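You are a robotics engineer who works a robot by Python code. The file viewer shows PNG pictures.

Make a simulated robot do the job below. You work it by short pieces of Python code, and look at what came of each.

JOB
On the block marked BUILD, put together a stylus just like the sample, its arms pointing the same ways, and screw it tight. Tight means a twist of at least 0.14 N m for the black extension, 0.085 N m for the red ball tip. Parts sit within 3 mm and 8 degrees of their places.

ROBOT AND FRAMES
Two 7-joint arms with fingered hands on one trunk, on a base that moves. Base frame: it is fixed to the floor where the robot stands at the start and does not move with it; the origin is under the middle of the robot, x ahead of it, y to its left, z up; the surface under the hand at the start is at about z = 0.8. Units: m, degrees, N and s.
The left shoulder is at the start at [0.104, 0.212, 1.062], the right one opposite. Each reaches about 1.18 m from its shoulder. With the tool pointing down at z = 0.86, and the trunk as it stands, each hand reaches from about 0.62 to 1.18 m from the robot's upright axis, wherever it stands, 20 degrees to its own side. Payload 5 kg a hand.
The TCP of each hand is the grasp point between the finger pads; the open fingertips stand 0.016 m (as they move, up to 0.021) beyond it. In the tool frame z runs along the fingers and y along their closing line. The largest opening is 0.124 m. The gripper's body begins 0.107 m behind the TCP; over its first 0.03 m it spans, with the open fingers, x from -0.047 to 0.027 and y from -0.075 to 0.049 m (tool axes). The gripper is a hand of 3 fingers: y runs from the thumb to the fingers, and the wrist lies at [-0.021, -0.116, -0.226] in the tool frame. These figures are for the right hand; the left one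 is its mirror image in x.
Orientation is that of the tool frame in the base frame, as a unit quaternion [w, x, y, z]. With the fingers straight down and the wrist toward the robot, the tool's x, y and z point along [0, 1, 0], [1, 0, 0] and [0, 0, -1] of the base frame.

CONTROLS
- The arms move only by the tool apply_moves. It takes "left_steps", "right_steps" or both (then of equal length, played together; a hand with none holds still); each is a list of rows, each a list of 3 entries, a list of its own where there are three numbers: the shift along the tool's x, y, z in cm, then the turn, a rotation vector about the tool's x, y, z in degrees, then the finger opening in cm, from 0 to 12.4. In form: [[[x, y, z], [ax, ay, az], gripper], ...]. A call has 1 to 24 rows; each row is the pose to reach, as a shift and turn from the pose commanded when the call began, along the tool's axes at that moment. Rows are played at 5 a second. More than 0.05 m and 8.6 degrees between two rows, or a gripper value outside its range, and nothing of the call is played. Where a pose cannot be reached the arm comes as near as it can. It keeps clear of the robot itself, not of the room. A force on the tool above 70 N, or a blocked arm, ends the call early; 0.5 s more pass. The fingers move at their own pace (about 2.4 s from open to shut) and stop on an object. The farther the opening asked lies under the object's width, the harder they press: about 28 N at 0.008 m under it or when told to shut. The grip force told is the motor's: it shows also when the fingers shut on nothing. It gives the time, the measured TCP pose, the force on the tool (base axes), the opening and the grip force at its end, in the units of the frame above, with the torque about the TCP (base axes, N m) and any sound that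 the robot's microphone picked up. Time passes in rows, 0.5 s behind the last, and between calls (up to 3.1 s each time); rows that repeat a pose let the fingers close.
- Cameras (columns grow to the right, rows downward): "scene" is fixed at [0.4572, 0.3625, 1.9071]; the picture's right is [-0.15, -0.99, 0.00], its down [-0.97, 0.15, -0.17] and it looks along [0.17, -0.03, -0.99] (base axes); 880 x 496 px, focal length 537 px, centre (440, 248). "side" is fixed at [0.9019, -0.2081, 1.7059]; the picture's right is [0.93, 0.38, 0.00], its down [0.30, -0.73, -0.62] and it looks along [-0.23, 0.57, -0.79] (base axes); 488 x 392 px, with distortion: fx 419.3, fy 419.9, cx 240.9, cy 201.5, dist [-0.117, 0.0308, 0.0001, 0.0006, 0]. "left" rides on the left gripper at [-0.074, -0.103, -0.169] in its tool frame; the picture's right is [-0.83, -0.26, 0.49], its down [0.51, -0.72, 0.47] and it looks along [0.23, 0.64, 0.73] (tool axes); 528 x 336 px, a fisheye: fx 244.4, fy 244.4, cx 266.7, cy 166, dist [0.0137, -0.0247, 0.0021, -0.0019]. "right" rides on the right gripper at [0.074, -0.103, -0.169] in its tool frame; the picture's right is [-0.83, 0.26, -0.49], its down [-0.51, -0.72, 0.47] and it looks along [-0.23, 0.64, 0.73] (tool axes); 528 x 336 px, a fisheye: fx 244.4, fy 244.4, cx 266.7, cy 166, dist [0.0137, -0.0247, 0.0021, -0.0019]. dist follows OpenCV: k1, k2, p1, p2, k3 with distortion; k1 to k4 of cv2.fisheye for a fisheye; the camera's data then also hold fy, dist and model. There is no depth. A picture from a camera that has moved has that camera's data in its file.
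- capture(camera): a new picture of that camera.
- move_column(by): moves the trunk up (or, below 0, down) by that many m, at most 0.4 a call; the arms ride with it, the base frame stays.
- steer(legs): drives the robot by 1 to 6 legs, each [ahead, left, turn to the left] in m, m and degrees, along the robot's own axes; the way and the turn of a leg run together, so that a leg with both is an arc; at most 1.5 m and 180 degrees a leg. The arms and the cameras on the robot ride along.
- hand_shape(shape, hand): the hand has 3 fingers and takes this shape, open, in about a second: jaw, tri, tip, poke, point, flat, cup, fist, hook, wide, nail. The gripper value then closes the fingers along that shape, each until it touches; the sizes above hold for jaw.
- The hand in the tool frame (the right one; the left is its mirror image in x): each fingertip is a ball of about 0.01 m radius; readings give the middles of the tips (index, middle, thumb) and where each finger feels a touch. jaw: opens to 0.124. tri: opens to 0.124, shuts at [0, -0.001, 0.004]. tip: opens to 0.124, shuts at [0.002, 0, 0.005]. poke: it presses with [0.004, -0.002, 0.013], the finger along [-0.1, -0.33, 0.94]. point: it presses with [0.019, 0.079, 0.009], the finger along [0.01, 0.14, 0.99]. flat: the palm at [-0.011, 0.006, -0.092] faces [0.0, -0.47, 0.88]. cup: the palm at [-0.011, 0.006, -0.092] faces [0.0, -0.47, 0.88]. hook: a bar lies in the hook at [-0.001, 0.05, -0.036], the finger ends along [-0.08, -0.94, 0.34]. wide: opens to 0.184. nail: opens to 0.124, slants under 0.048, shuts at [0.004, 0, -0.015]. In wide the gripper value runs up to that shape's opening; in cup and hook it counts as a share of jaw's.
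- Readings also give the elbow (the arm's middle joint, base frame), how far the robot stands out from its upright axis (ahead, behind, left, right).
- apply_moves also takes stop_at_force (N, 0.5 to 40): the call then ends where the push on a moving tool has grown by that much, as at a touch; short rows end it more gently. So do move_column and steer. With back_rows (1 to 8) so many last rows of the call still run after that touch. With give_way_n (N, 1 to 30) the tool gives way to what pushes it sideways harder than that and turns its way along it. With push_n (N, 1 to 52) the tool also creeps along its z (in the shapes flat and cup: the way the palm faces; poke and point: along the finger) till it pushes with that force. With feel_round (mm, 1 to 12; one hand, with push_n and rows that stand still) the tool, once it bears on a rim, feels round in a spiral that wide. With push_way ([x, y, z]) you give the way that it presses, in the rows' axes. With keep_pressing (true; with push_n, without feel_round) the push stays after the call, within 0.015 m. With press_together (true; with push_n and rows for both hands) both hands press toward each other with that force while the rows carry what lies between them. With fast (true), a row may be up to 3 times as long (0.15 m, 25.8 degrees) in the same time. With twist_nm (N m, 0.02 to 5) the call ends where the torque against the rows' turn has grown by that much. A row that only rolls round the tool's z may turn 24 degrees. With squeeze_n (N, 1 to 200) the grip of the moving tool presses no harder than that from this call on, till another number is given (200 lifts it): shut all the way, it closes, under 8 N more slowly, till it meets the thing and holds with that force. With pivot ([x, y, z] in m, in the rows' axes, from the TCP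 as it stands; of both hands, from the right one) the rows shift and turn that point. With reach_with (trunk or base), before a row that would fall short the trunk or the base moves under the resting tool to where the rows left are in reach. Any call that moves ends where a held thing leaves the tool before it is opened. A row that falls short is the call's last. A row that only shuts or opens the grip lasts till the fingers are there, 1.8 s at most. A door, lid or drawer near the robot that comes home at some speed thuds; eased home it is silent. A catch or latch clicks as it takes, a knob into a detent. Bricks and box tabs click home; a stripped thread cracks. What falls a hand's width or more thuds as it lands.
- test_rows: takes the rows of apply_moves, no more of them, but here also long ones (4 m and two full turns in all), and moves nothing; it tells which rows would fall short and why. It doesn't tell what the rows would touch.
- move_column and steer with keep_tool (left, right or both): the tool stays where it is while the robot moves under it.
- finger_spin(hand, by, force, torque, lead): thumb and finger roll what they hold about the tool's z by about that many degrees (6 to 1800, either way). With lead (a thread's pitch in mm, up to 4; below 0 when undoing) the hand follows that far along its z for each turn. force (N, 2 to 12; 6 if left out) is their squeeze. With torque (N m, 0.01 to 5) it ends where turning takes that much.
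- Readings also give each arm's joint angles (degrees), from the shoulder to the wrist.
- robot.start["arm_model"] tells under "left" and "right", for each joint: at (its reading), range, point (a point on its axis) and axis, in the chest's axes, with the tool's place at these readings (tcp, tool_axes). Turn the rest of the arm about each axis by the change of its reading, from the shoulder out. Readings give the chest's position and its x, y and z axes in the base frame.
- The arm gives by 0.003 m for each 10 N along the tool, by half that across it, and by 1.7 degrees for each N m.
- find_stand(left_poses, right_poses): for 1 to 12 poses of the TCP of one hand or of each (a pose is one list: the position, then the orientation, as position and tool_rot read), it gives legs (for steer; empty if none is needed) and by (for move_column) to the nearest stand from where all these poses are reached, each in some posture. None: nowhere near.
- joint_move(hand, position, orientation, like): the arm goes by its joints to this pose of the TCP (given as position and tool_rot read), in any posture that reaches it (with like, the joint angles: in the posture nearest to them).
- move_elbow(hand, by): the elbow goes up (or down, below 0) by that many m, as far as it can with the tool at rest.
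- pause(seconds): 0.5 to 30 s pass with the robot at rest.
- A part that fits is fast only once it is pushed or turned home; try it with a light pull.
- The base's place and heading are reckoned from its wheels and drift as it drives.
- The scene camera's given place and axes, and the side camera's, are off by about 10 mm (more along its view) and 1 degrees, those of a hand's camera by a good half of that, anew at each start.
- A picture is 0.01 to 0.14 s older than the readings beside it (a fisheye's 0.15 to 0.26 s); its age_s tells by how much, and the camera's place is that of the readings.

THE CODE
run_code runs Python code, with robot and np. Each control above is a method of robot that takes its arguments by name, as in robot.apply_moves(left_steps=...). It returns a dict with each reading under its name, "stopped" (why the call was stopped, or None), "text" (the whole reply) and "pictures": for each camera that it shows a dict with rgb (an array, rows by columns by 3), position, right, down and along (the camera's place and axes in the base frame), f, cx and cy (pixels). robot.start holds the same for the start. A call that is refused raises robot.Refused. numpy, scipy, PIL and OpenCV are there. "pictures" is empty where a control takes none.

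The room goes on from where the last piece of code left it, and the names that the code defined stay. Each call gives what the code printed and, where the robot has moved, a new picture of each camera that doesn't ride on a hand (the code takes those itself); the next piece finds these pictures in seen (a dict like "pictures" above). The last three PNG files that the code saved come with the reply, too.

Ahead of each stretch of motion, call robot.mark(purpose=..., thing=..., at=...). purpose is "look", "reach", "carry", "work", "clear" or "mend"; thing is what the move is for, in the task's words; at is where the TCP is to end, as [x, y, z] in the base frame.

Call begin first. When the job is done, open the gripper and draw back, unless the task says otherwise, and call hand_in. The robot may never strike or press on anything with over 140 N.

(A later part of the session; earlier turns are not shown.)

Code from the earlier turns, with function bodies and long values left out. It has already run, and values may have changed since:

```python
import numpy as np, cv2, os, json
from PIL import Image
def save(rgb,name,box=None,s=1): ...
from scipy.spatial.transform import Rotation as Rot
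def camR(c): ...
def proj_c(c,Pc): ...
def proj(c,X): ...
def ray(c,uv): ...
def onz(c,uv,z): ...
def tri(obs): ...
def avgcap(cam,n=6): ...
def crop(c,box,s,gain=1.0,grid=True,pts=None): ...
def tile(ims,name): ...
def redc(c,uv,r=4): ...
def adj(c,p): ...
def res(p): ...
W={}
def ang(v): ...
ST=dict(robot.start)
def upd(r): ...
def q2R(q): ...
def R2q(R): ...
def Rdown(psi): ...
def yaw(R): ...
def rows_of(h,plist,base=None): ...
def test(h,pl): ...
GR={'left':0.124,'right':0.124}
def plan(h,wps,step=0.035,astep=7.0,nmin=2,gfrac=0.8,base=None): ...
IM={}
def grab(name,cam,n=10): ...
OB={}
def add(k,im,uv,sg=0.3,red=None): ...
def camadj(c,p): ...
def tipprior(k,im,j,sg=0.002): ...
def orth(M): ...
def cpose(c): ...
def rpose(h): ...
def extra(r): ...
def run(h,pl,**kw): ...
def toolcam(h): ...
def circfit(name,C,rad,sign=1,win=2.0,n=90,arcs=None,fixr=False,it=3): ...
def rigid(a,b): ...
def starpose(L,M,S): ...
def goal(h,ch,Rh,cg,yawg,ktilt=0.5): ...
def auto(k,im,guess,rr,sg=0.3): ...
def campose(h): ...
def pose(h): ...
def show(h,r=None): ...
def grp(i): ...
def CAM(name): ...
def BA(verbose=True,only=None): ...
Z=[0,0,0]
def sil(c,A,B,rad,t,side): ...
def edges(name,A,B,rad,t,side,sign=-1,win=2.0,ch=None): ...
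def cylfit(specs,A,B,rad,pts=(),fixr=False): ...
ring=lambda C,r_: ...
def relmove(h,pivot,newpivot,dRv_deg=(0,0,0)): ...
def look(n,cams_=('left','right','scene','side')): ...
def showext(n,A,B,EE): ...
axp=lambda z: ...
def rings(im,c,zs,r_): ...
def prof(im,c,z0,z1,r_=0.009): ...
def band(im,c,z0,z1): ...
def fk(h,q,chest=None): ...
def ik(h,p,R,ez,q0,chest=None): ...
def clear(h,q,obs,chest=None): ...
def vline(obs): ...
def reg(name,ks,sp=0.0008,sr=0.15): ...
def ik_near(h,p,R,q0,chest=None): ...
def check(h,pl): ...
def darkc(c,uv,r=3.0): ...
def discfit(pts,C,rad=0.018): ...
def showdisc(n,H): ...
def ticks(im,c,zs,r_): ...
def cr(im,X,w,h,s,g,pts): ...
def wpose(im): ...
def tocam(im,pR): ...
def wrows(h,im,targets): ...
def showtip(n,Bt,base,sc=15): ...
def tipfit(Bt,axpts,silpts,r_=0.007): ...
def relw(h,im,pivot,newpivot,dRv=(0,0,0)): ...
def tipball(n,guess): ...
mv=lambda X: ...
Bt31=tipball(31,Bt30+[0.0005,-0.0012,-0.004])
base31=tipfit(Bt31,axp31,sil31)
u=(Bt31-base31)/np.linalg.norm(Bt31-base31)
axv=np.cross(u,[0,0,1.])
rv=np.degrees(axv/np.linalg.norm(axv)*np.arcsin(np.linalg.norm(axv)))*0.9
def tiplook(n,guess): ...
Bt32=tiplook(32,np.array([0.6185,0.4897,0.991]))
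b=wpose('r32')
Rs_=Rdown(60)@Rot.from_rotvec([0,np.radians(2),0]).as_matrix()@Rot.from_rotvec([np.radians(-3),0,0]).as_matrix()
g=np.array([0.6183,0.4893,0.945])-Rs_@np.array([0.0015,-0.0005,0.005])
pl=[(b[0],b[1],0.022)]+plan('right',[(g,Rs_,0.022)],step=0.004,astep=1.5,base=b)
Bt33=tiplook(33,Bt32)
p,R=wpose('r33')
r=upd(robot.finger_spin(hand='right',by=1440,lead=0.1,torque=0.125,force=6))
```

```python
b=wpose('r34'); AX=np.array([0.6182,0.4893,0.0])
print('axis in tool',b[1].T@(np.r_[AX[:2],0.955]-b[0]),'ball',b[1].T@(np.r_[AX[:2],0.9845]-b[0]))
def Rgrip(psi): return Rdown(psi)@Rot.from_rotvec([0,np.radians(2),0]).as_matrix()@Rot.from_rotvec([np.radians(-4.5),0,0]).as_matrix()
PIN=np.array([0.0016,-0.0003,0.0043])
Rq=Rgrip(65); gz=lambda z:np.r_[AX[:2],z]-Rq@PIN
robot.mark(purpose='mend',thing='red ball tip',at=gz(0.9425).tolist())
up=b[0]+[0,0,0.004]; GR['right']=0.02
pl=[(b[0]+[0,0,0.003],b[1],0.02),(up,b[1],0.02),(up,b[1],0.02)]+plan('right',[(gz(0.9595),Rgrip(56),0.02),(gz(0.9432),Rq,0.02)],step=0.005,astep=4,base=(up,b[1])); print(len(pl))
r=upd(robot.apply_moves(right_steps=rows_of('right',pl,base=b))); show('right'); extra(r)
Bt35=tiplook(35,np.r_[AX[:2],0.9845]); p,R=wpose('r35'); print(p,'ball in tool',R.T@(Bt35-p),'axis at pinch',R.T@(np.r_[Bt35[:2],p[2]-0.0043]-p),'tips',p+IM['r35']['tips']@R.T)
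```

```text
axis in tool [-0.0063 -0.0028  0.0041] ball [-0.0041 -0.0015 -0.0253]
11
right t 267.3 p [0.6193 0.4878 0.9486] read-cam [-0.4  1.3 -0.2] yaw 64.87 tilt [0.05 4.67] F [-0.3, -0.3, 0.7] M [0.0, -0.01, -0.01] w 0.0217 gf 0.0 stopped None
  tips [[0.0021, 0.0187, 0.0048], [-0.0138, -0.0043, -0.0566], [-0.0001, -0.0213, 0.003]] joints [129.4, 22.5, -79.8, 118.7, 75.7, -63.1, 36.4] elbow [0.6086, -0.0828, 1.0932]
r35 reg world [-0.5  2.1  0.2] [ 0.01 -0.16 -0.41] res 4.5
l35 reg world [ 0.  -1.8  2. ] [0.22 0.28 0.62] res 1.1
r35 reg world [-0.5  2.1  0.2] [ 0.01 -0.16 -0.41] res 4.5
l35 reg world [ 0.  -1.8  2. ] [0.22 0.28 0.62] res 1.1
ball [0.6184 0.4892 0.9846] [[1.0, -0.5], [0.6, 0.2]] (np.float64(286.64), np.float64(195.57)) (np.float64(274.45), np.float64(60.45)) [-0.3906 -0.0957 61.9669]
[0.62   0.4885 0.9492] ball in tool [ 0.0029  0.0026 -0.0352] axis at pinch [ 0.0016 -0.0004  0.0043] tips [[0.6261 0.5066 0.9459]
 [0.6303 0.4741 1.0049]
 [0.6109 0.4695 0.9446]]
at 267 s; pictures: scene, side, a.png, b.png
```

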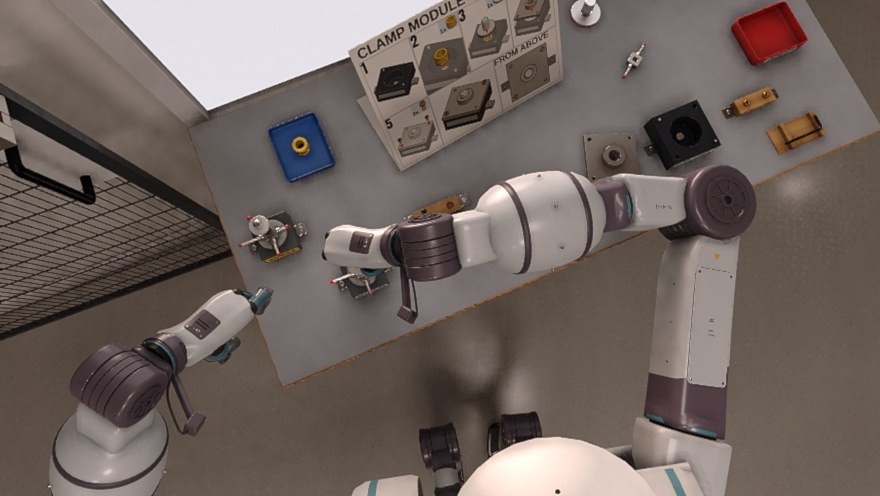

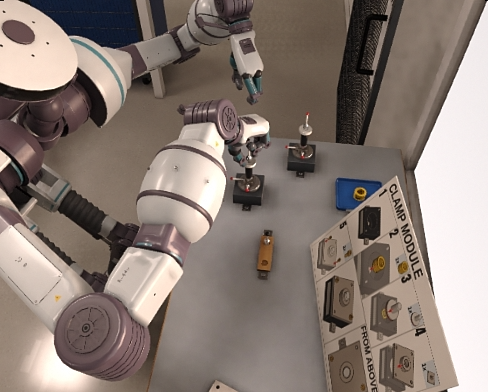

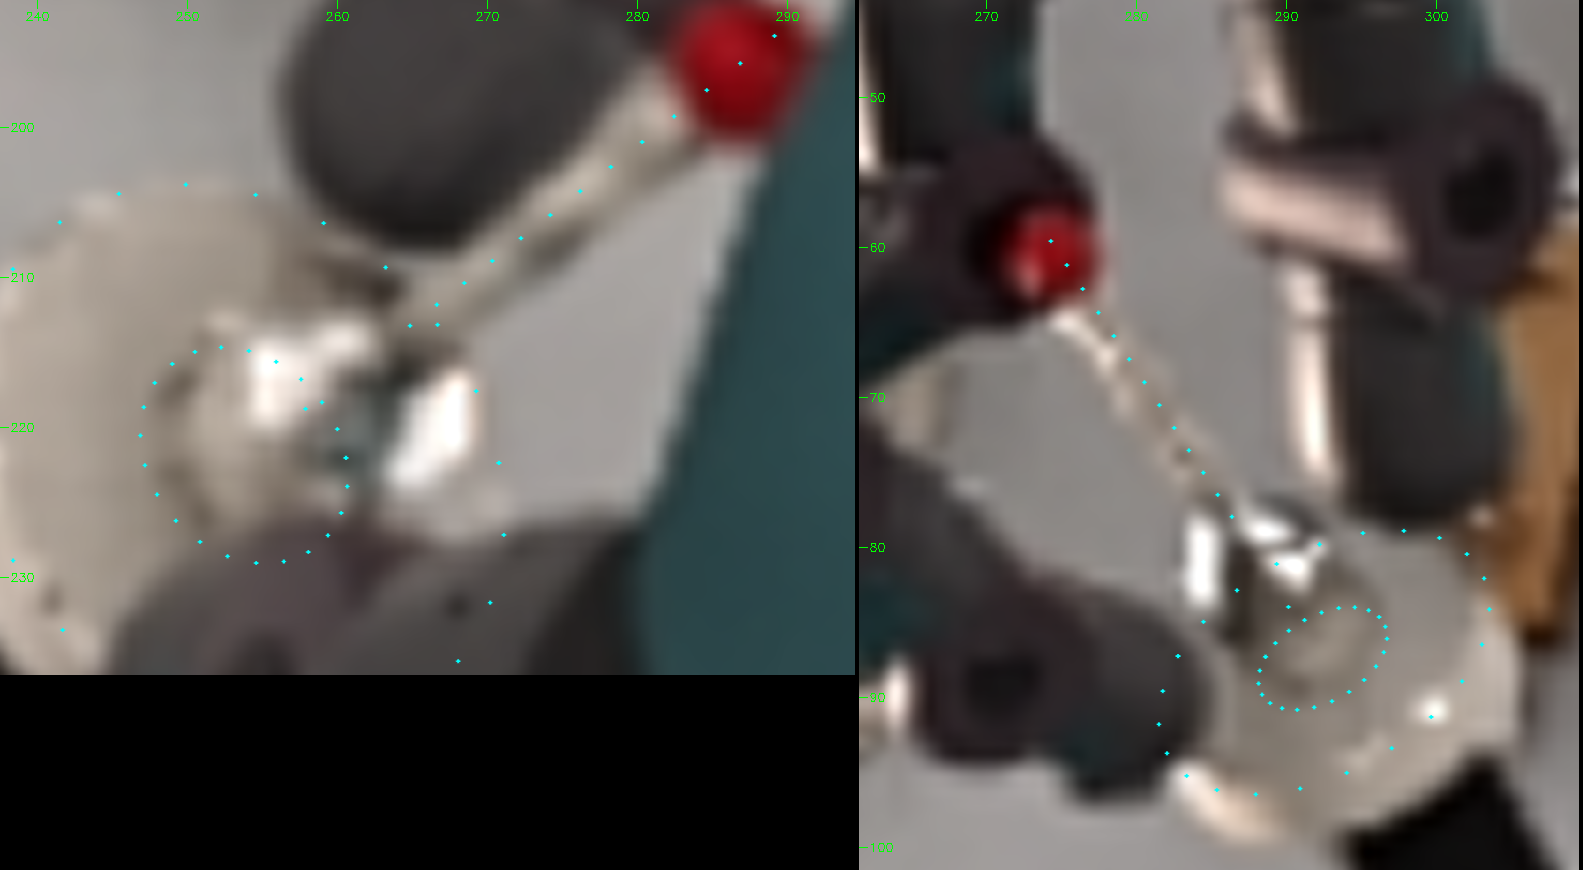

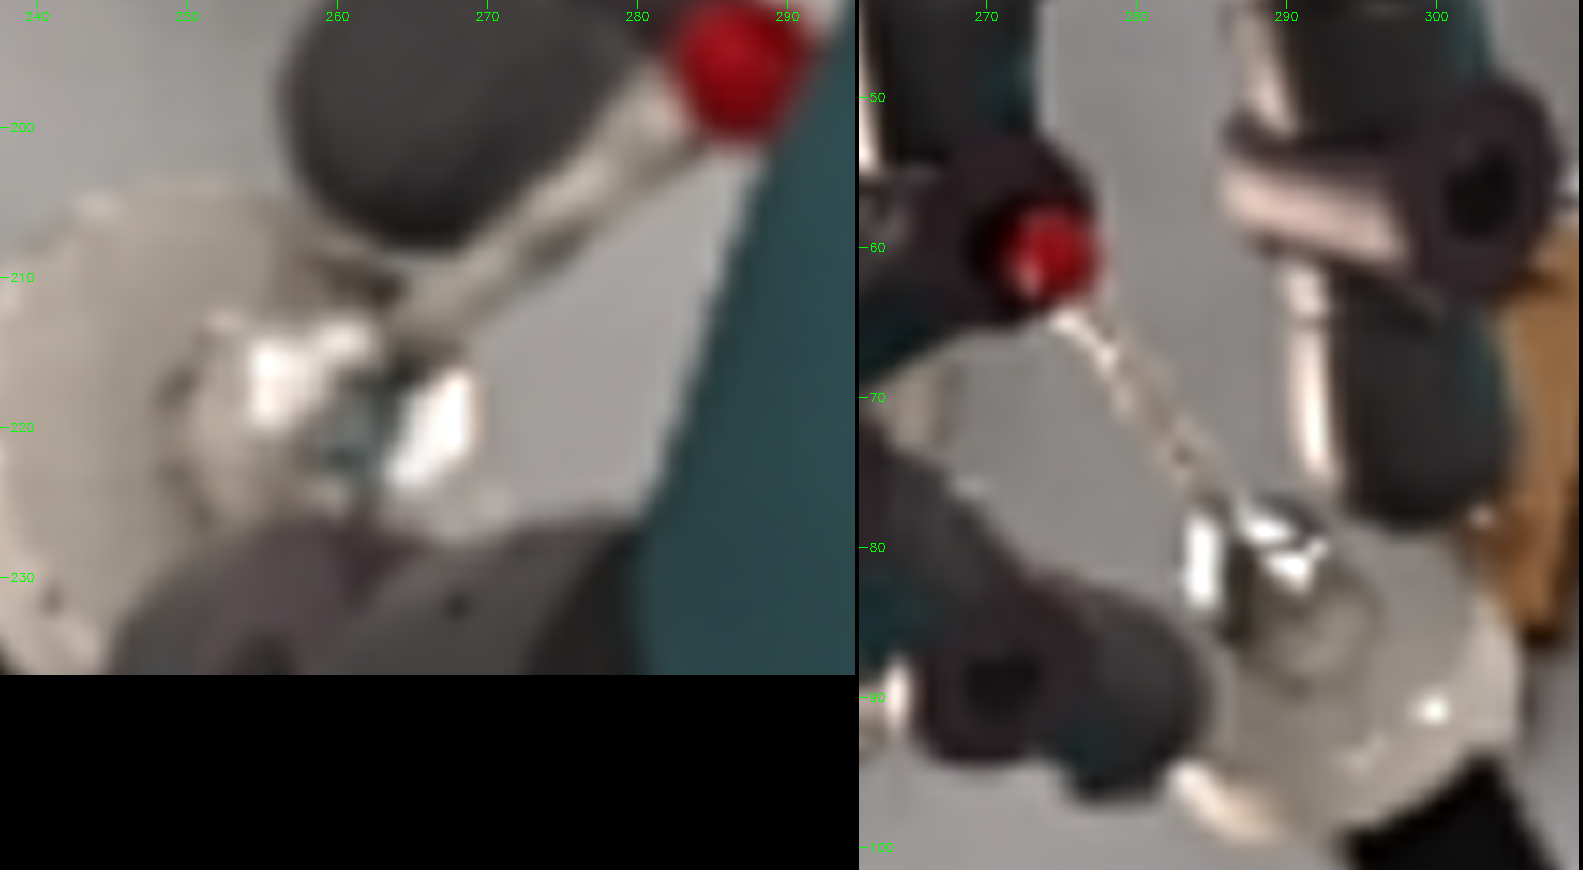

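```python
b=wpose('r35')
pl=[(b[0]-[0,0,d/1000],b[1],0.0165) for d in(0.5,1.5,2.5,3.3,4,4.6,5.2)]
r=upd(robot.apply_moves(right_steps=rows_of('right',pl,base=b),stop_at_force=1.8)); show('right'); extra(r)
Bt36=tiplook(36,np.r_[AX[:2],0.9845]); p,R=wpose('r36'); print(p,'ball in tool',R.T@(Bt36-p),'axis at pinch',R.T@(np.r_[Bt36[:2],p[2]-0.0043]-p),'tips',p+IM['r36']['tips']@R.T)
```

```text
right t 269.1 p [0.6187 0.4883 0.9459] read-cam [-0.1  1.2  0.2] yaw 64.91 tilt [0.04 4.63] F [0.8, 0.9, 0.0] M [-0.05, 0.01, -0.01] w 0.0187 gf 0.1 stopped stopped in row 5 (right hand): the force on the tool changed by as much as was asked; the commanded pose now lies on the row's line, as far along as the tool got
  tips [[0.0035, 0.0188, 0.0053], [-0.0128, -0.0039, -0.0575], [-0.0001, -0.021, 0.0051]] joints [129.2, 22.5, -79.8, 118.7, 75.5, -63.1, 36.4] elbow [0.6099, -0.0803, 1.0943]
  > right_touch: [-, -, [0.0018, -0.0185, 0.0129]]
  > stopped in row 5 (right hand): the force on the tool changed by as much as was asked; the commanded pose now lies on the row's line, as far along as the tool got
r36 reg world [1.1 1.3 0.8] [ 0.01 -0.   -0.16] res 10.1
l36 reg world [-0.2 -2.2  2.6] [0.28 0.32 0.68] res 1.1
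r36 reg world [1.1 1.3 0.8] [ 0.01 -0.   -0.16] res 9.1
l36 reg world [-0.2 -2.2  2.6] [0.28 0.32 0.68] res 1.1
ball [0.6181 0.4895 0.9844] [[1.3, -0.6], [0.7, 0.3]] (np.float64(287.61), np.float64(194.13)) (np.float64(274.45), np.float64(60.73)) [-0.6573  0.2189 61.7609]
[0.6201 0.4888 0.9466] ball in tool [ 0.0034  0.0026 -0.0376] axis at pinch [ 0.002  -0.0005  0.0043] tips [[0.6249 0.5076 0.9428]
 [0.6299 0.4752 1.0032]
 [0.6112 0.4702 0.94  ]]
at 269 s; pictures: scene, side, a.png, b.png
```

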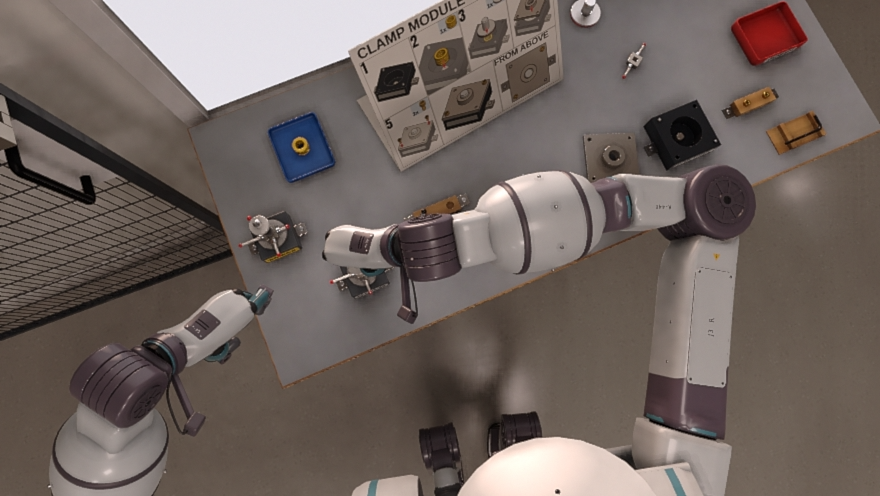

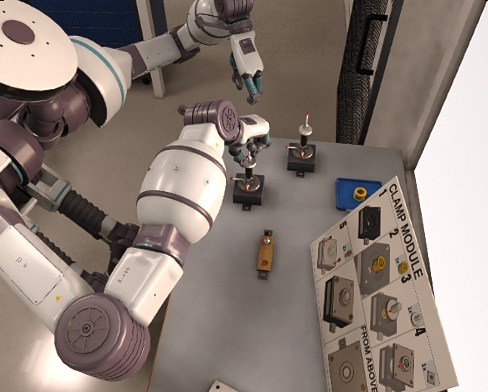

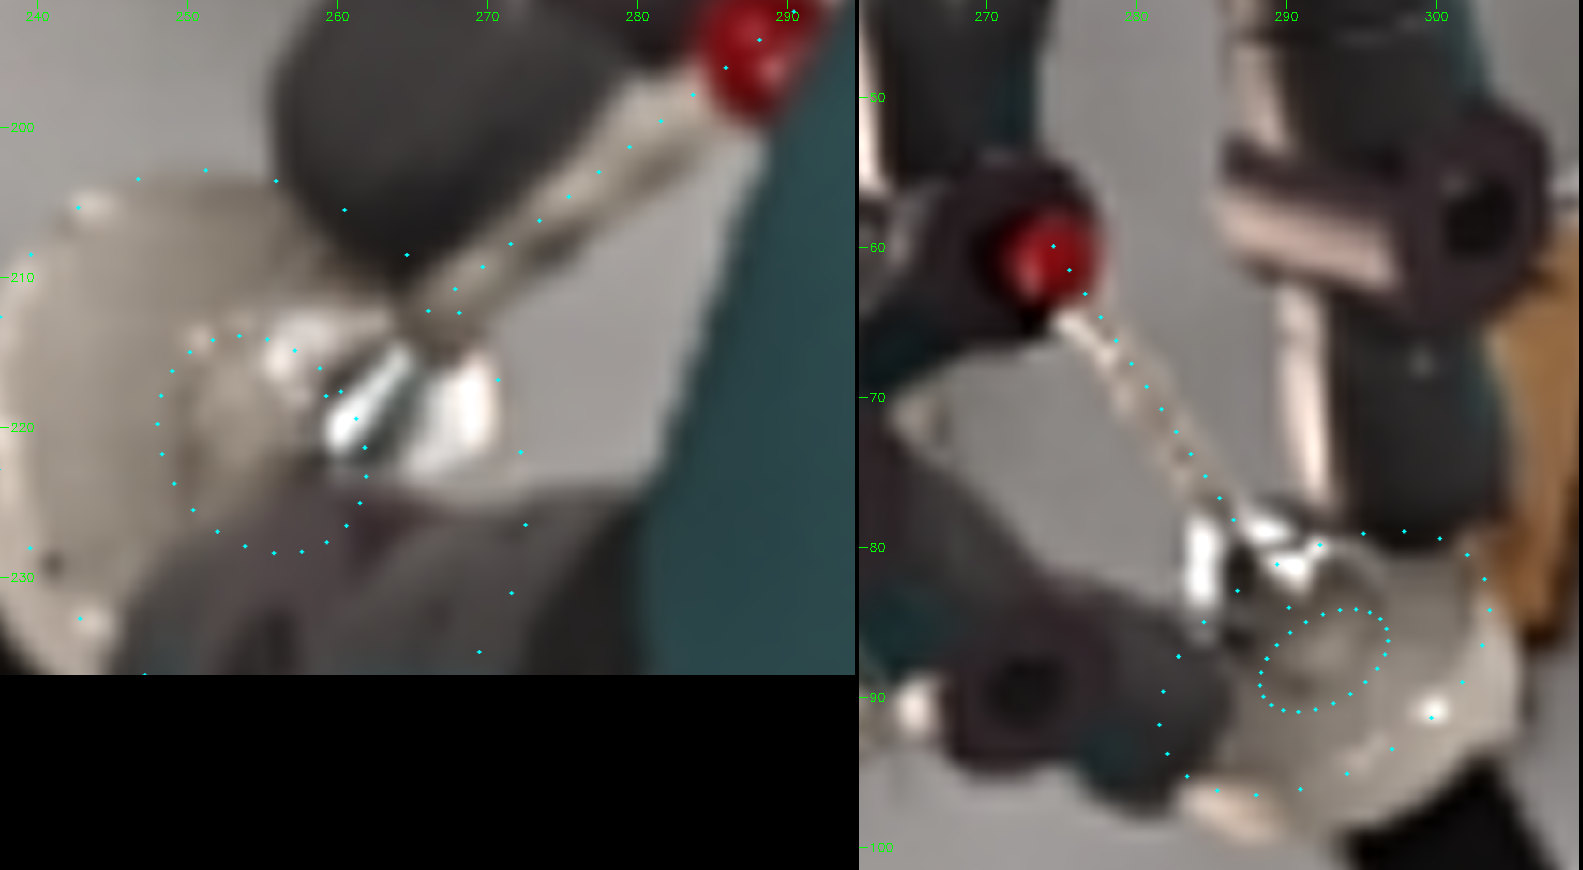

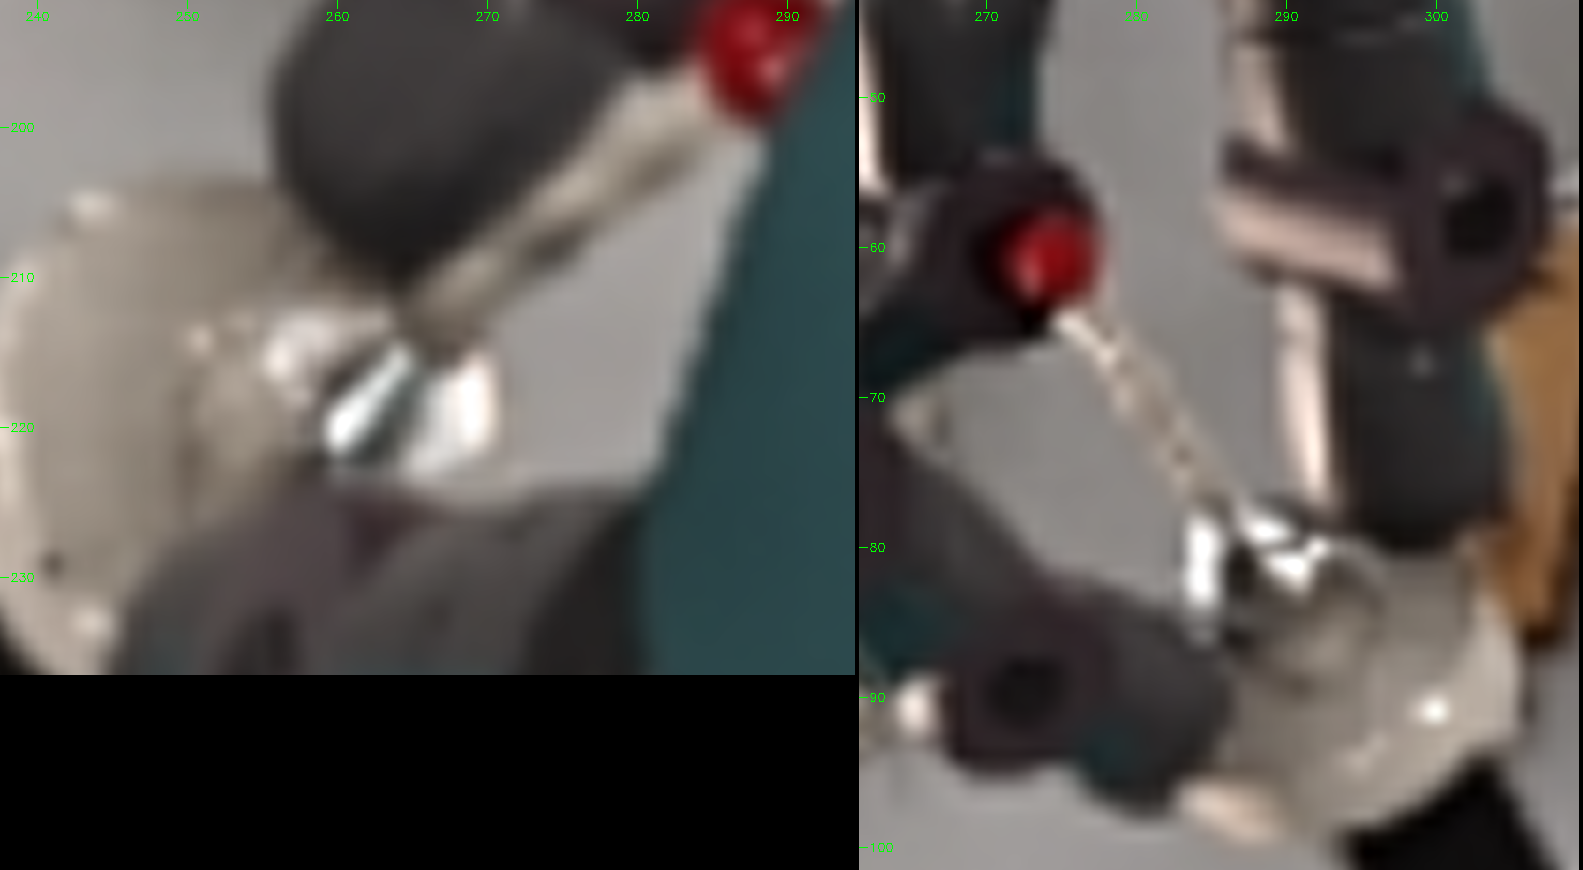

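```python
robot.mark(purpose='work',thing='red ball tip',at=[0.619,0.488,0.947])
s=[0.03,0,-0.08]
r=upd(robot.apply_moves(right_steps=[[s,Z,1.3],[s,Z,0],[s,Z,0],[s,Z,0]],squeeze_n=14)); GR['right']=0; show('right'); extra(r)
print({k:(proj(CAM('r36'),W[k])[0]-OB[k]['r36'][0]).round(1).tolist() for k in OB if 'r36' in OB[k]})
look(37,('left','right'))
for _ in range(2):
    reg('r37',['bL2','bM2','bS2','saM','saT','saL'],0.002,0.25); reg('l37',['bL2','bM2','bS2'],0.002,0.25)
print({k:(proj(CAM('r37'),W[k])[0]-OB[k]['r37'][0]).round(1).tolist() for k in OB if 'r37' in OB[k]})
showtip(37,np.r_[AX[:2],0.9845],np.r_[AX[:2],0.9305]); p,R=wpose('r37'); print(p)
Image.fromarray(crop(IM['r37'],(150,60,380,300),4,1.3)).save('a.png')
```

```text
right t 270.4 p [0.6183 0.4881 0.946 ] read-cam [-0.   1.1  0.3] yaw 64.91 tilt [0.01 4.56] F [-0.6, 0.5, 0.1] M [-0.08, 0.01, 0.01] w 0.0136 gf 13.3 stopped None
  tips [[0.0029, 0.0144, 0.0037], [-0.0127, -0.004, -0.0679], [0.0001, -0.0149, 0.0032]] joints [129.2, 22.5, -79.8, 118.7, 75.6, -63.2, 36.4] elbow [0.6099, -0.0803, 1.0943]
  > left_mean force: [0.06, 0.3, -0.02]
  > right_mean force: [-0.12, -0.34, -0.12]
  > right_touch: [[0.0011, 0.0079, 0.0028], -, [0.0015, -0.0111, 0.0081]]
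{'saT': [0.0, 0.1], 'saM': [-0.1, -0.0], 'saS': [1.9, 2.3], 'saL': [-0.1, -0.1], 'bL2': [-0.2, -0.2], 'bM2': [-0.2, 0.2], 'bS2': [0.3, -0.8]}
r37 reg world [1.8 0.8 0.6] [ 0.02  0.1  -0.09] res 2.0
l37 reg world [-0.3 -2.7  3.2] [0.37 0.35 0.72] res 1.1
r37 reg world [1.8 0.8 0.6] [ 0.02  0.1  -0.09] res 2.0
l37 reg world [-0.3 -2.7  3.2] [0.37 0.35 0.72] res 1.1
{'saT': [0.1, 0.1], 'saM': [0.1, -0.1], 'saL': [-0.2, 0.2], 'bL2': [-0.2, -0.1], 'bM2': [-0.1, 0.2], 'bS2': [0.2, -0.5]}
[0.62   0.4882 0.9463]
at 270 s; pictures: scene, side, b.png, a.png
```

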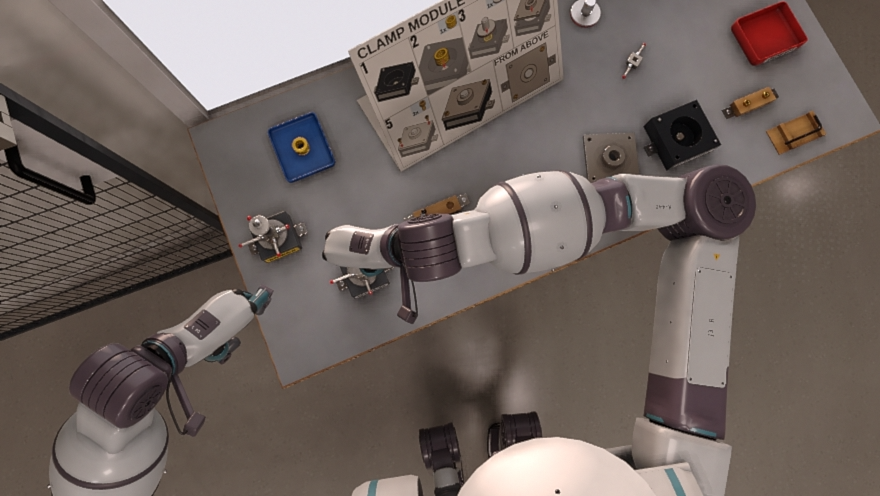

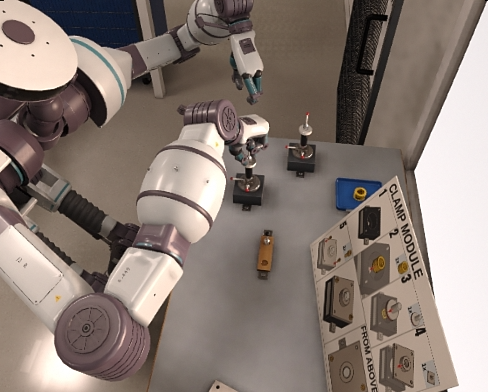

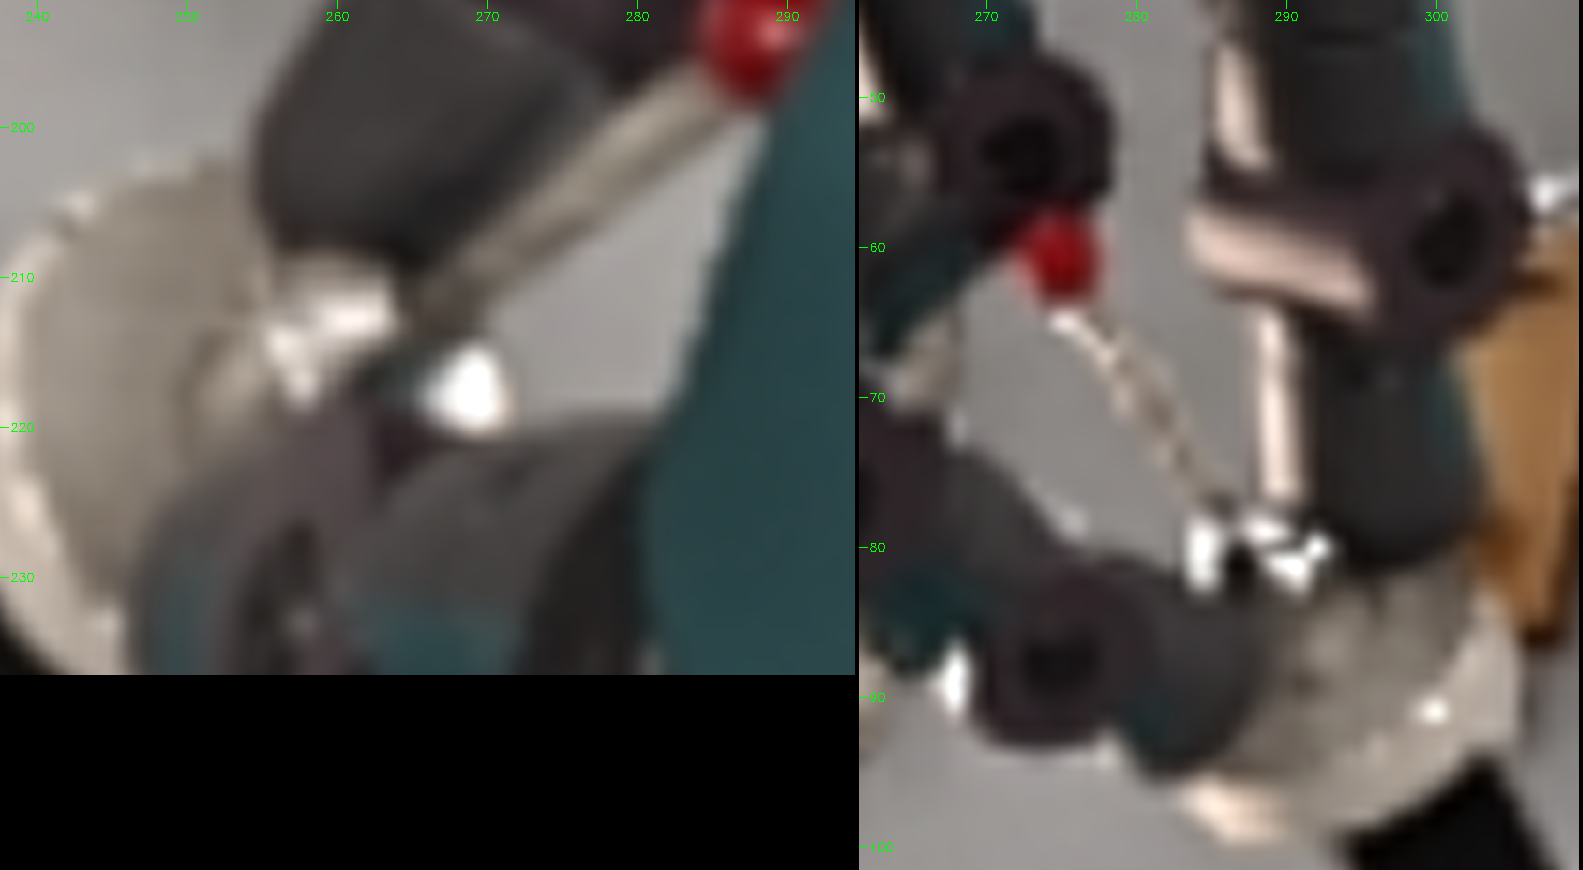

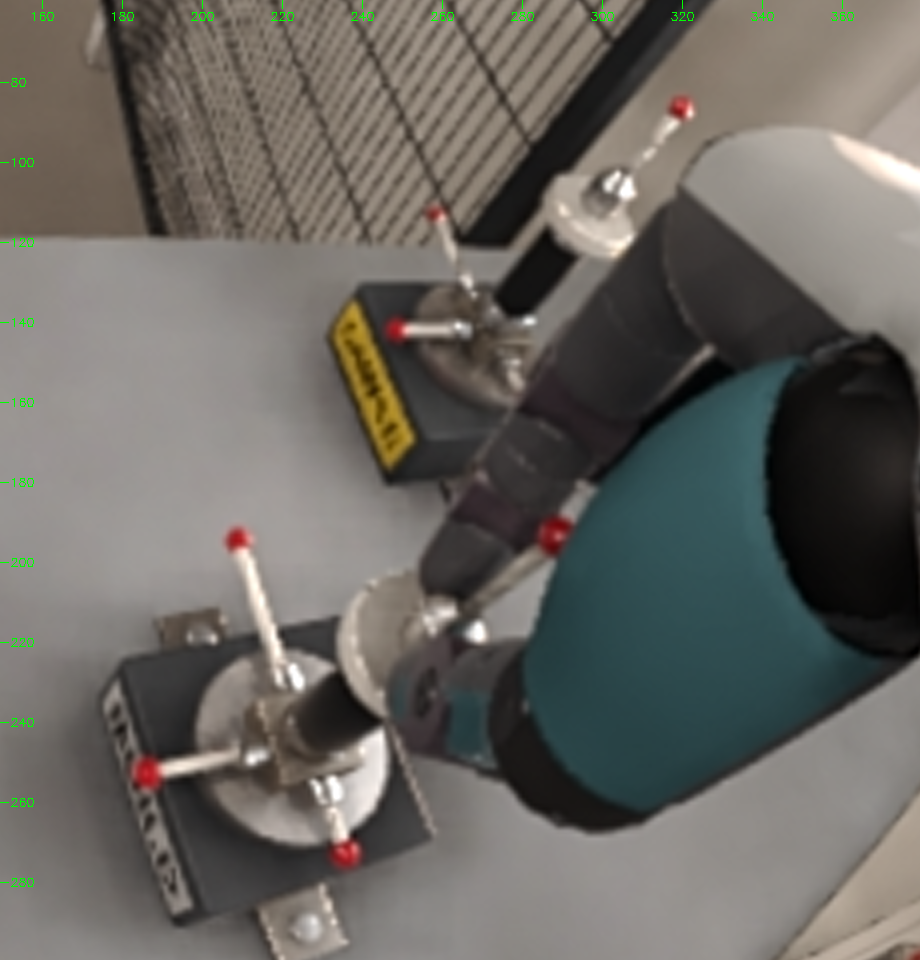

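```python
s=[0,0,-0.11]; a=[0.8,0,0]
r=upd(robot.apply_moves(right_steps=[[Z,Z,1.6],[s,a,1.6],[s,a,1.6],[s,a,0],[s,a,0],[s,a,0]],squeeze_n=14)); show('right'); extra(r)
```

```text
right t 272.2 p [0.6185 0.4881 0.9474] read-cam [ 0.4  0.2 -0.5] yaw 64.91 tilt [-0.07  4.07] F [0.0, -0.9, -0.2] M [-0.02, 0.01, -0.02] w 0.0136 gf 14.1 stopped None
  tips [[0.0029, 0.0144, 0.0037], [-0.013, -0.0038, -0.0688], [-0.0006, -0.0144, 0.003]] joints [129.5, 22.3, -79.8, 118.5, 76.1, -63.7, 36.3] elbow [0.6102, -0.08, 1.0949]
  > left_mean force: [-0.06, 0.01, 0.1]
  > right_mean force: [-0.33, -0.09, 0.1]
  > right_touch: [[0.0018, 0.0082, 0.0027], -, [0.0007, -0.0084, 0.0064]]
at 272 s; pictures: scene, side
```

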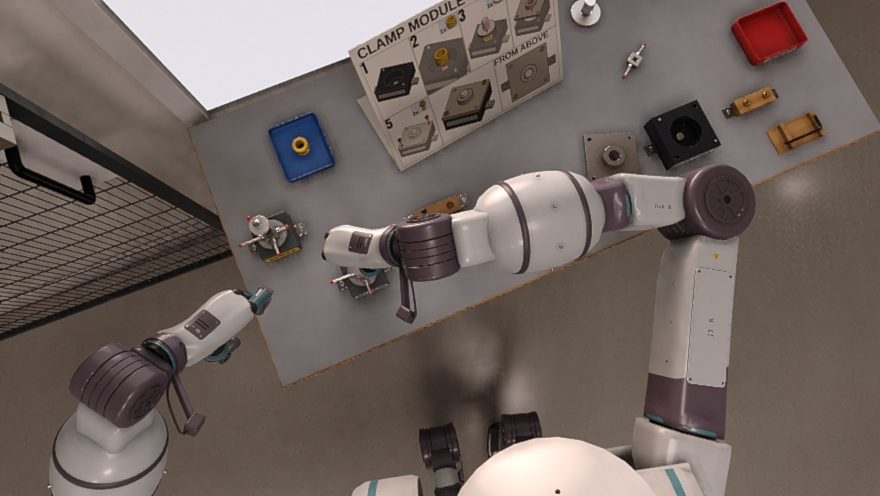

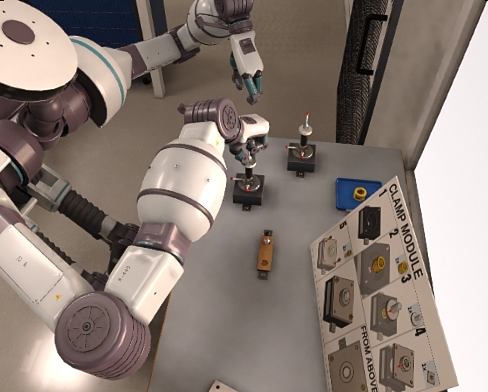

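```python
p,R=pose('right'); dn=R.T@np.array([0,0,-1.])
rows=[[Z,(dn*d).tolist(),0] for d in np.arange(1.5,33.1,1.5)]
r=upd(robot.apply_moves(right_steps=rows,pivot=[0.0014,-0.0001,0.0045],twist_nm=0.125)); show('right'); extra(r)
look(38,('left','right'))
for _ in range(2):
    reg('r38',['bL2','bM2','bS2','saM','saT','saL'],0.002,0.25); reg('l38',['bL2','bM2','bS2'],0.002,0.25)
showtip(38,np.r_[AX[:2],0.9845],np.r_[AX[:2],0.9305])
```

```text
right t 278.4 p [0.6182 0.4866 0.9477] read-cam [ 0.9  1.4 -0.1] yaw 32.47 tilt [2.   3.17] F [0.8, -1.0, -0.2] M [-0.1, 0.0, 0.07] w 0.0103 gf 13.8 stopped None
  tips [[0.0035, 0.014, 0.0047], [-0.0125, -0.0013, -0.0714], [-0.0011, -0.0141, 0.0037]] joints [133.5, 17.0, -82.3, 122.8, 61.8, -82.3, 75.9] elbow [0.6161, -0.0382, 1.1223]
  > right_touch: [[0.0019, 0.0085, 0.0033], -, [0.0009, -0.01, 0.0062]]
r38 reg world [ 2.8 -0.3  0.6] [0.12 0.41 0.68] res 2.8
l38 reg world [-0.3 -3.1  3.7] [0.43 0.4  0.77] res 1.0
r38 reg world [ 2.8 -0.3  0.6] [0.12 0.41 0.68] res 2.8
l38 reg world [-0.3 -3.1  3.7] [0.43 0.4  0.77] res 1.0
at 278 s; pictures: scene, side, a.png, b.png
```

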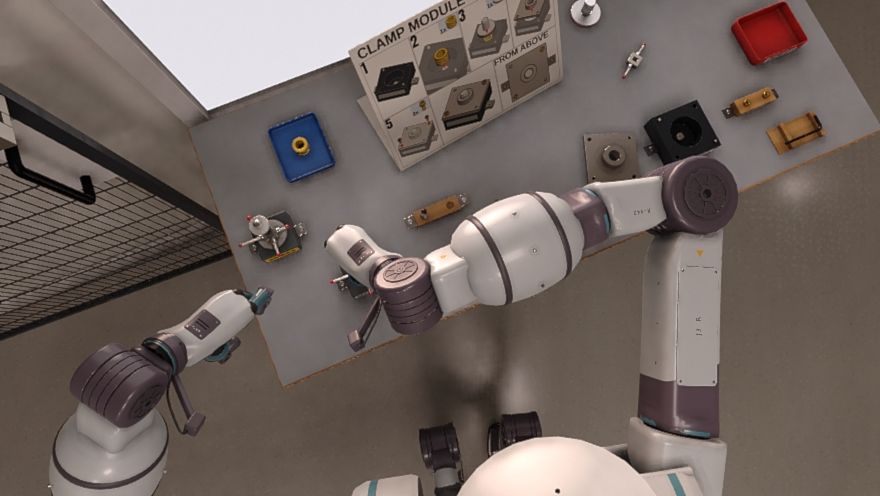

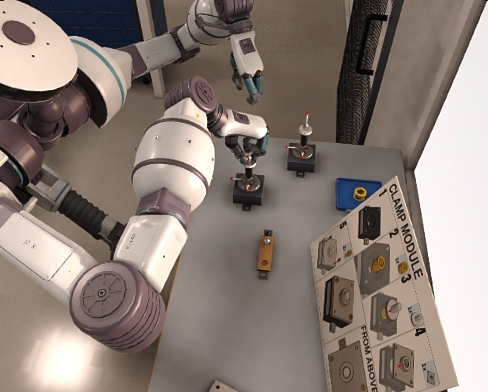

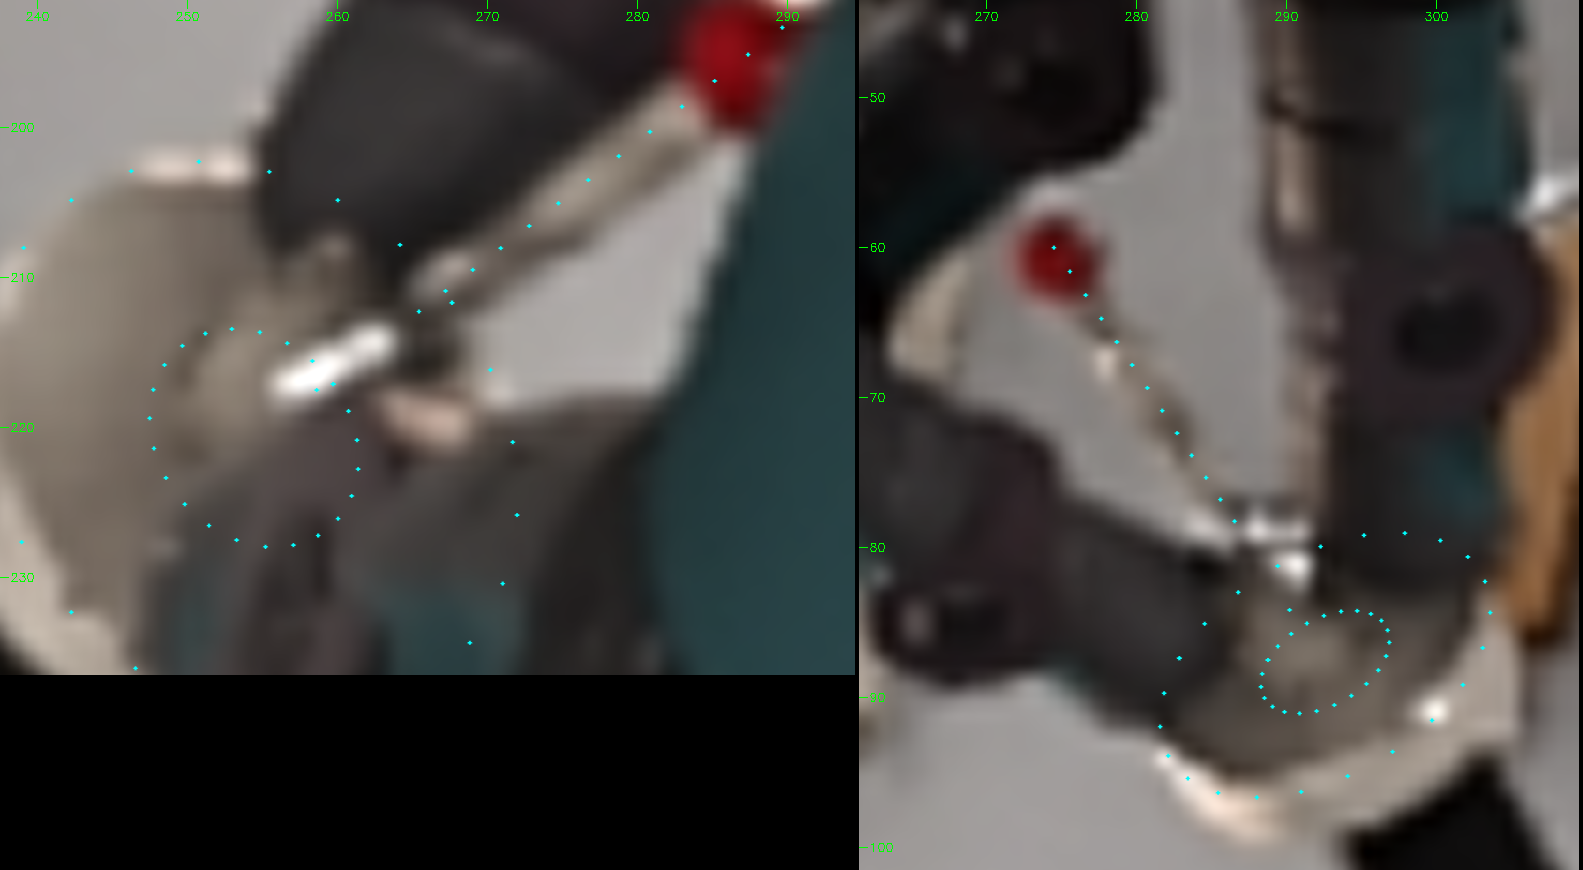

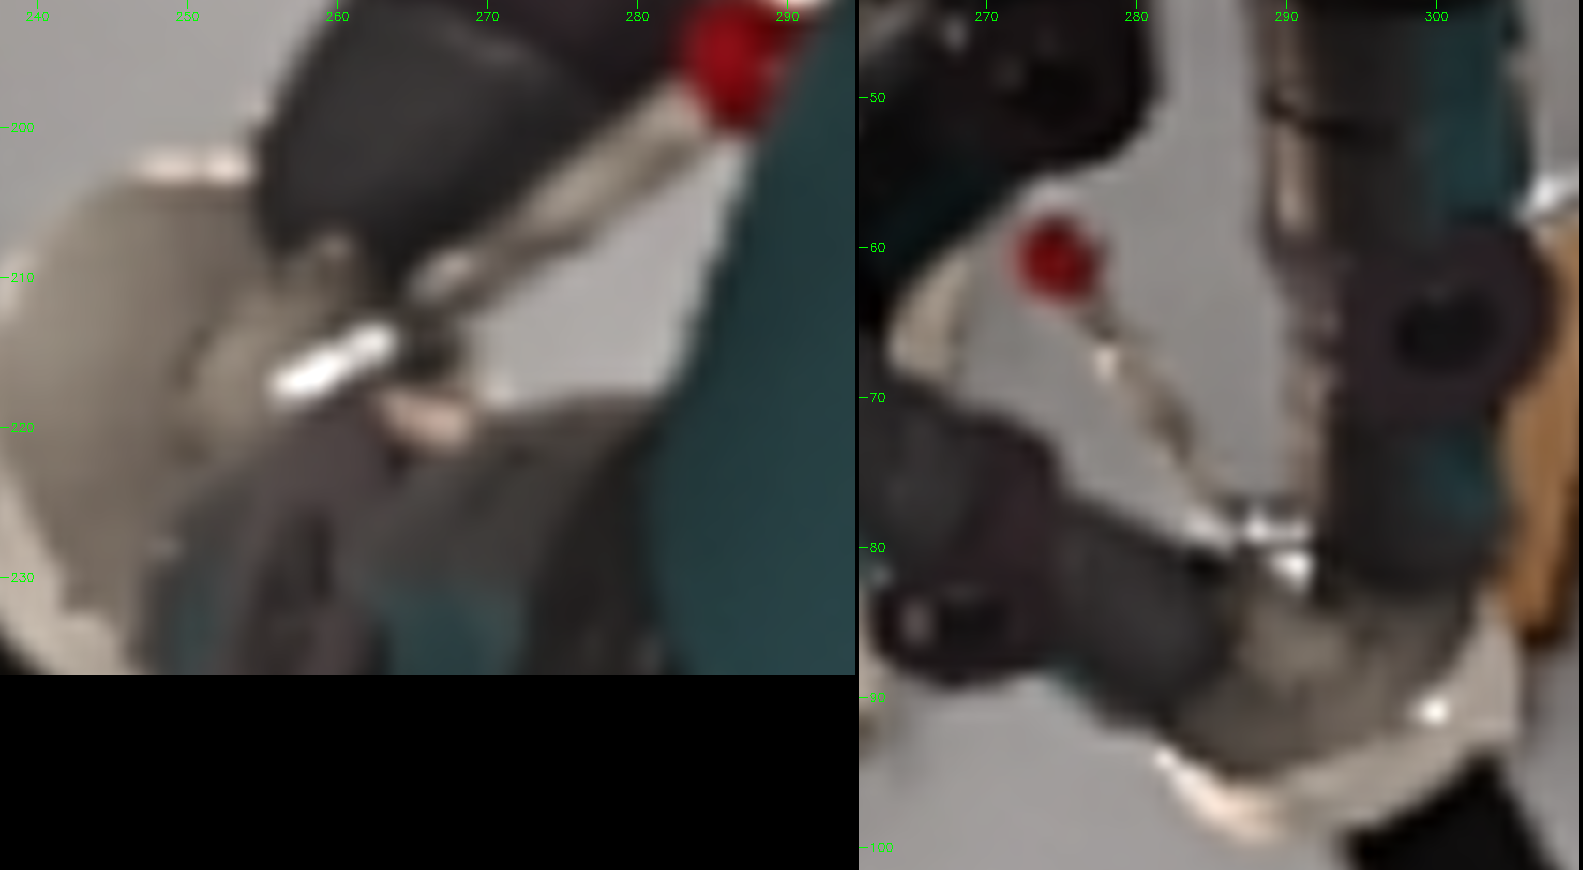

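```python
p,R=pose('right'); print(R.T@np.array([0,0,-1.]))
s=[0,0,-0.05]; a=[1.8,0,0]
r=upd(robot.apply_moves(right_steps=[[Z,Z,1.6],[s,a,1.6],[s,a,1.6],[s,a,0],[s,a,0],[s,a,0]],squeeze_n=24,pivot=[0.0014,0,0.0045])); show('right'); extra(r)
p,R=pose('right'); print('M tool',R.T@np.array(ST['right_moment']),'F tool',R.T@np.array(ST['right_mean force']))
look(39,('left','right'))
for _ in range(2):
    reg('r39',['bL2','bM2','bS2','saM','saT','saL'],0.002,0.25); reg('l39',['bL2','bM2','bS2'],0.002,0.25)
showtip(39,np.r_[AX[:2],0.9845],np.r_[AX[:2],0.9305]); print(wpose('r39')[0])
```

```text
[-0.0279 -0.0592  0.9979]
right t 280.6 p [0.6173 0.4872 0.9482] read-cam [1.3 2.1 0.6] yaw 32.33 tilt [0.22 2.38] F [-8.1, 0.9, 0.1] M [0.05, 0.11, 0.04] w 0.0104 gf 24.7 stopped None
  tips [[0.0115, 0.0087, 0.0046], [-0.0114, -0.0042, -0.0639], [-0.0011, -0.0129, 0.0032]] joints [134.4, 16.8, -82.5, 121.8, 64.3, -82.1, 75.5] elbow [0.6144, -0.0338, 1.1308]
  > left_mean force: [0.2, -0.19, 0.18]
  > right_mean force: [-0.35, -0.29, 0.03]
  > right_touch: [[0.0067, 0.0051, 0.0028], -, [0.0001, -0.006, 0.0028]]
M tool [ 0.0674  0.1021 -0.0352] F tool [-0.0565 -0.4499 -0.0434]
r39 reg world [ 3.2  1.7 -0.2] [ 0.06 -0.06 -0.1 ] res 2.7
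l39 reg world [-0.4 -3.5  4.4] [0.5  0.44 0.83] res 1.3
r39 reg world [ 3.2  1.7 -0.2] [ 0.06 -0.06 -0.1 ] res 2.7
l39 reg world [-0.4 -3.5  4.4] [0.5  0.44 0.83] res 1.3
[0.62   0.4878 0.9478]
at 281 s; pictures: scene, side, a.png, b.png
```

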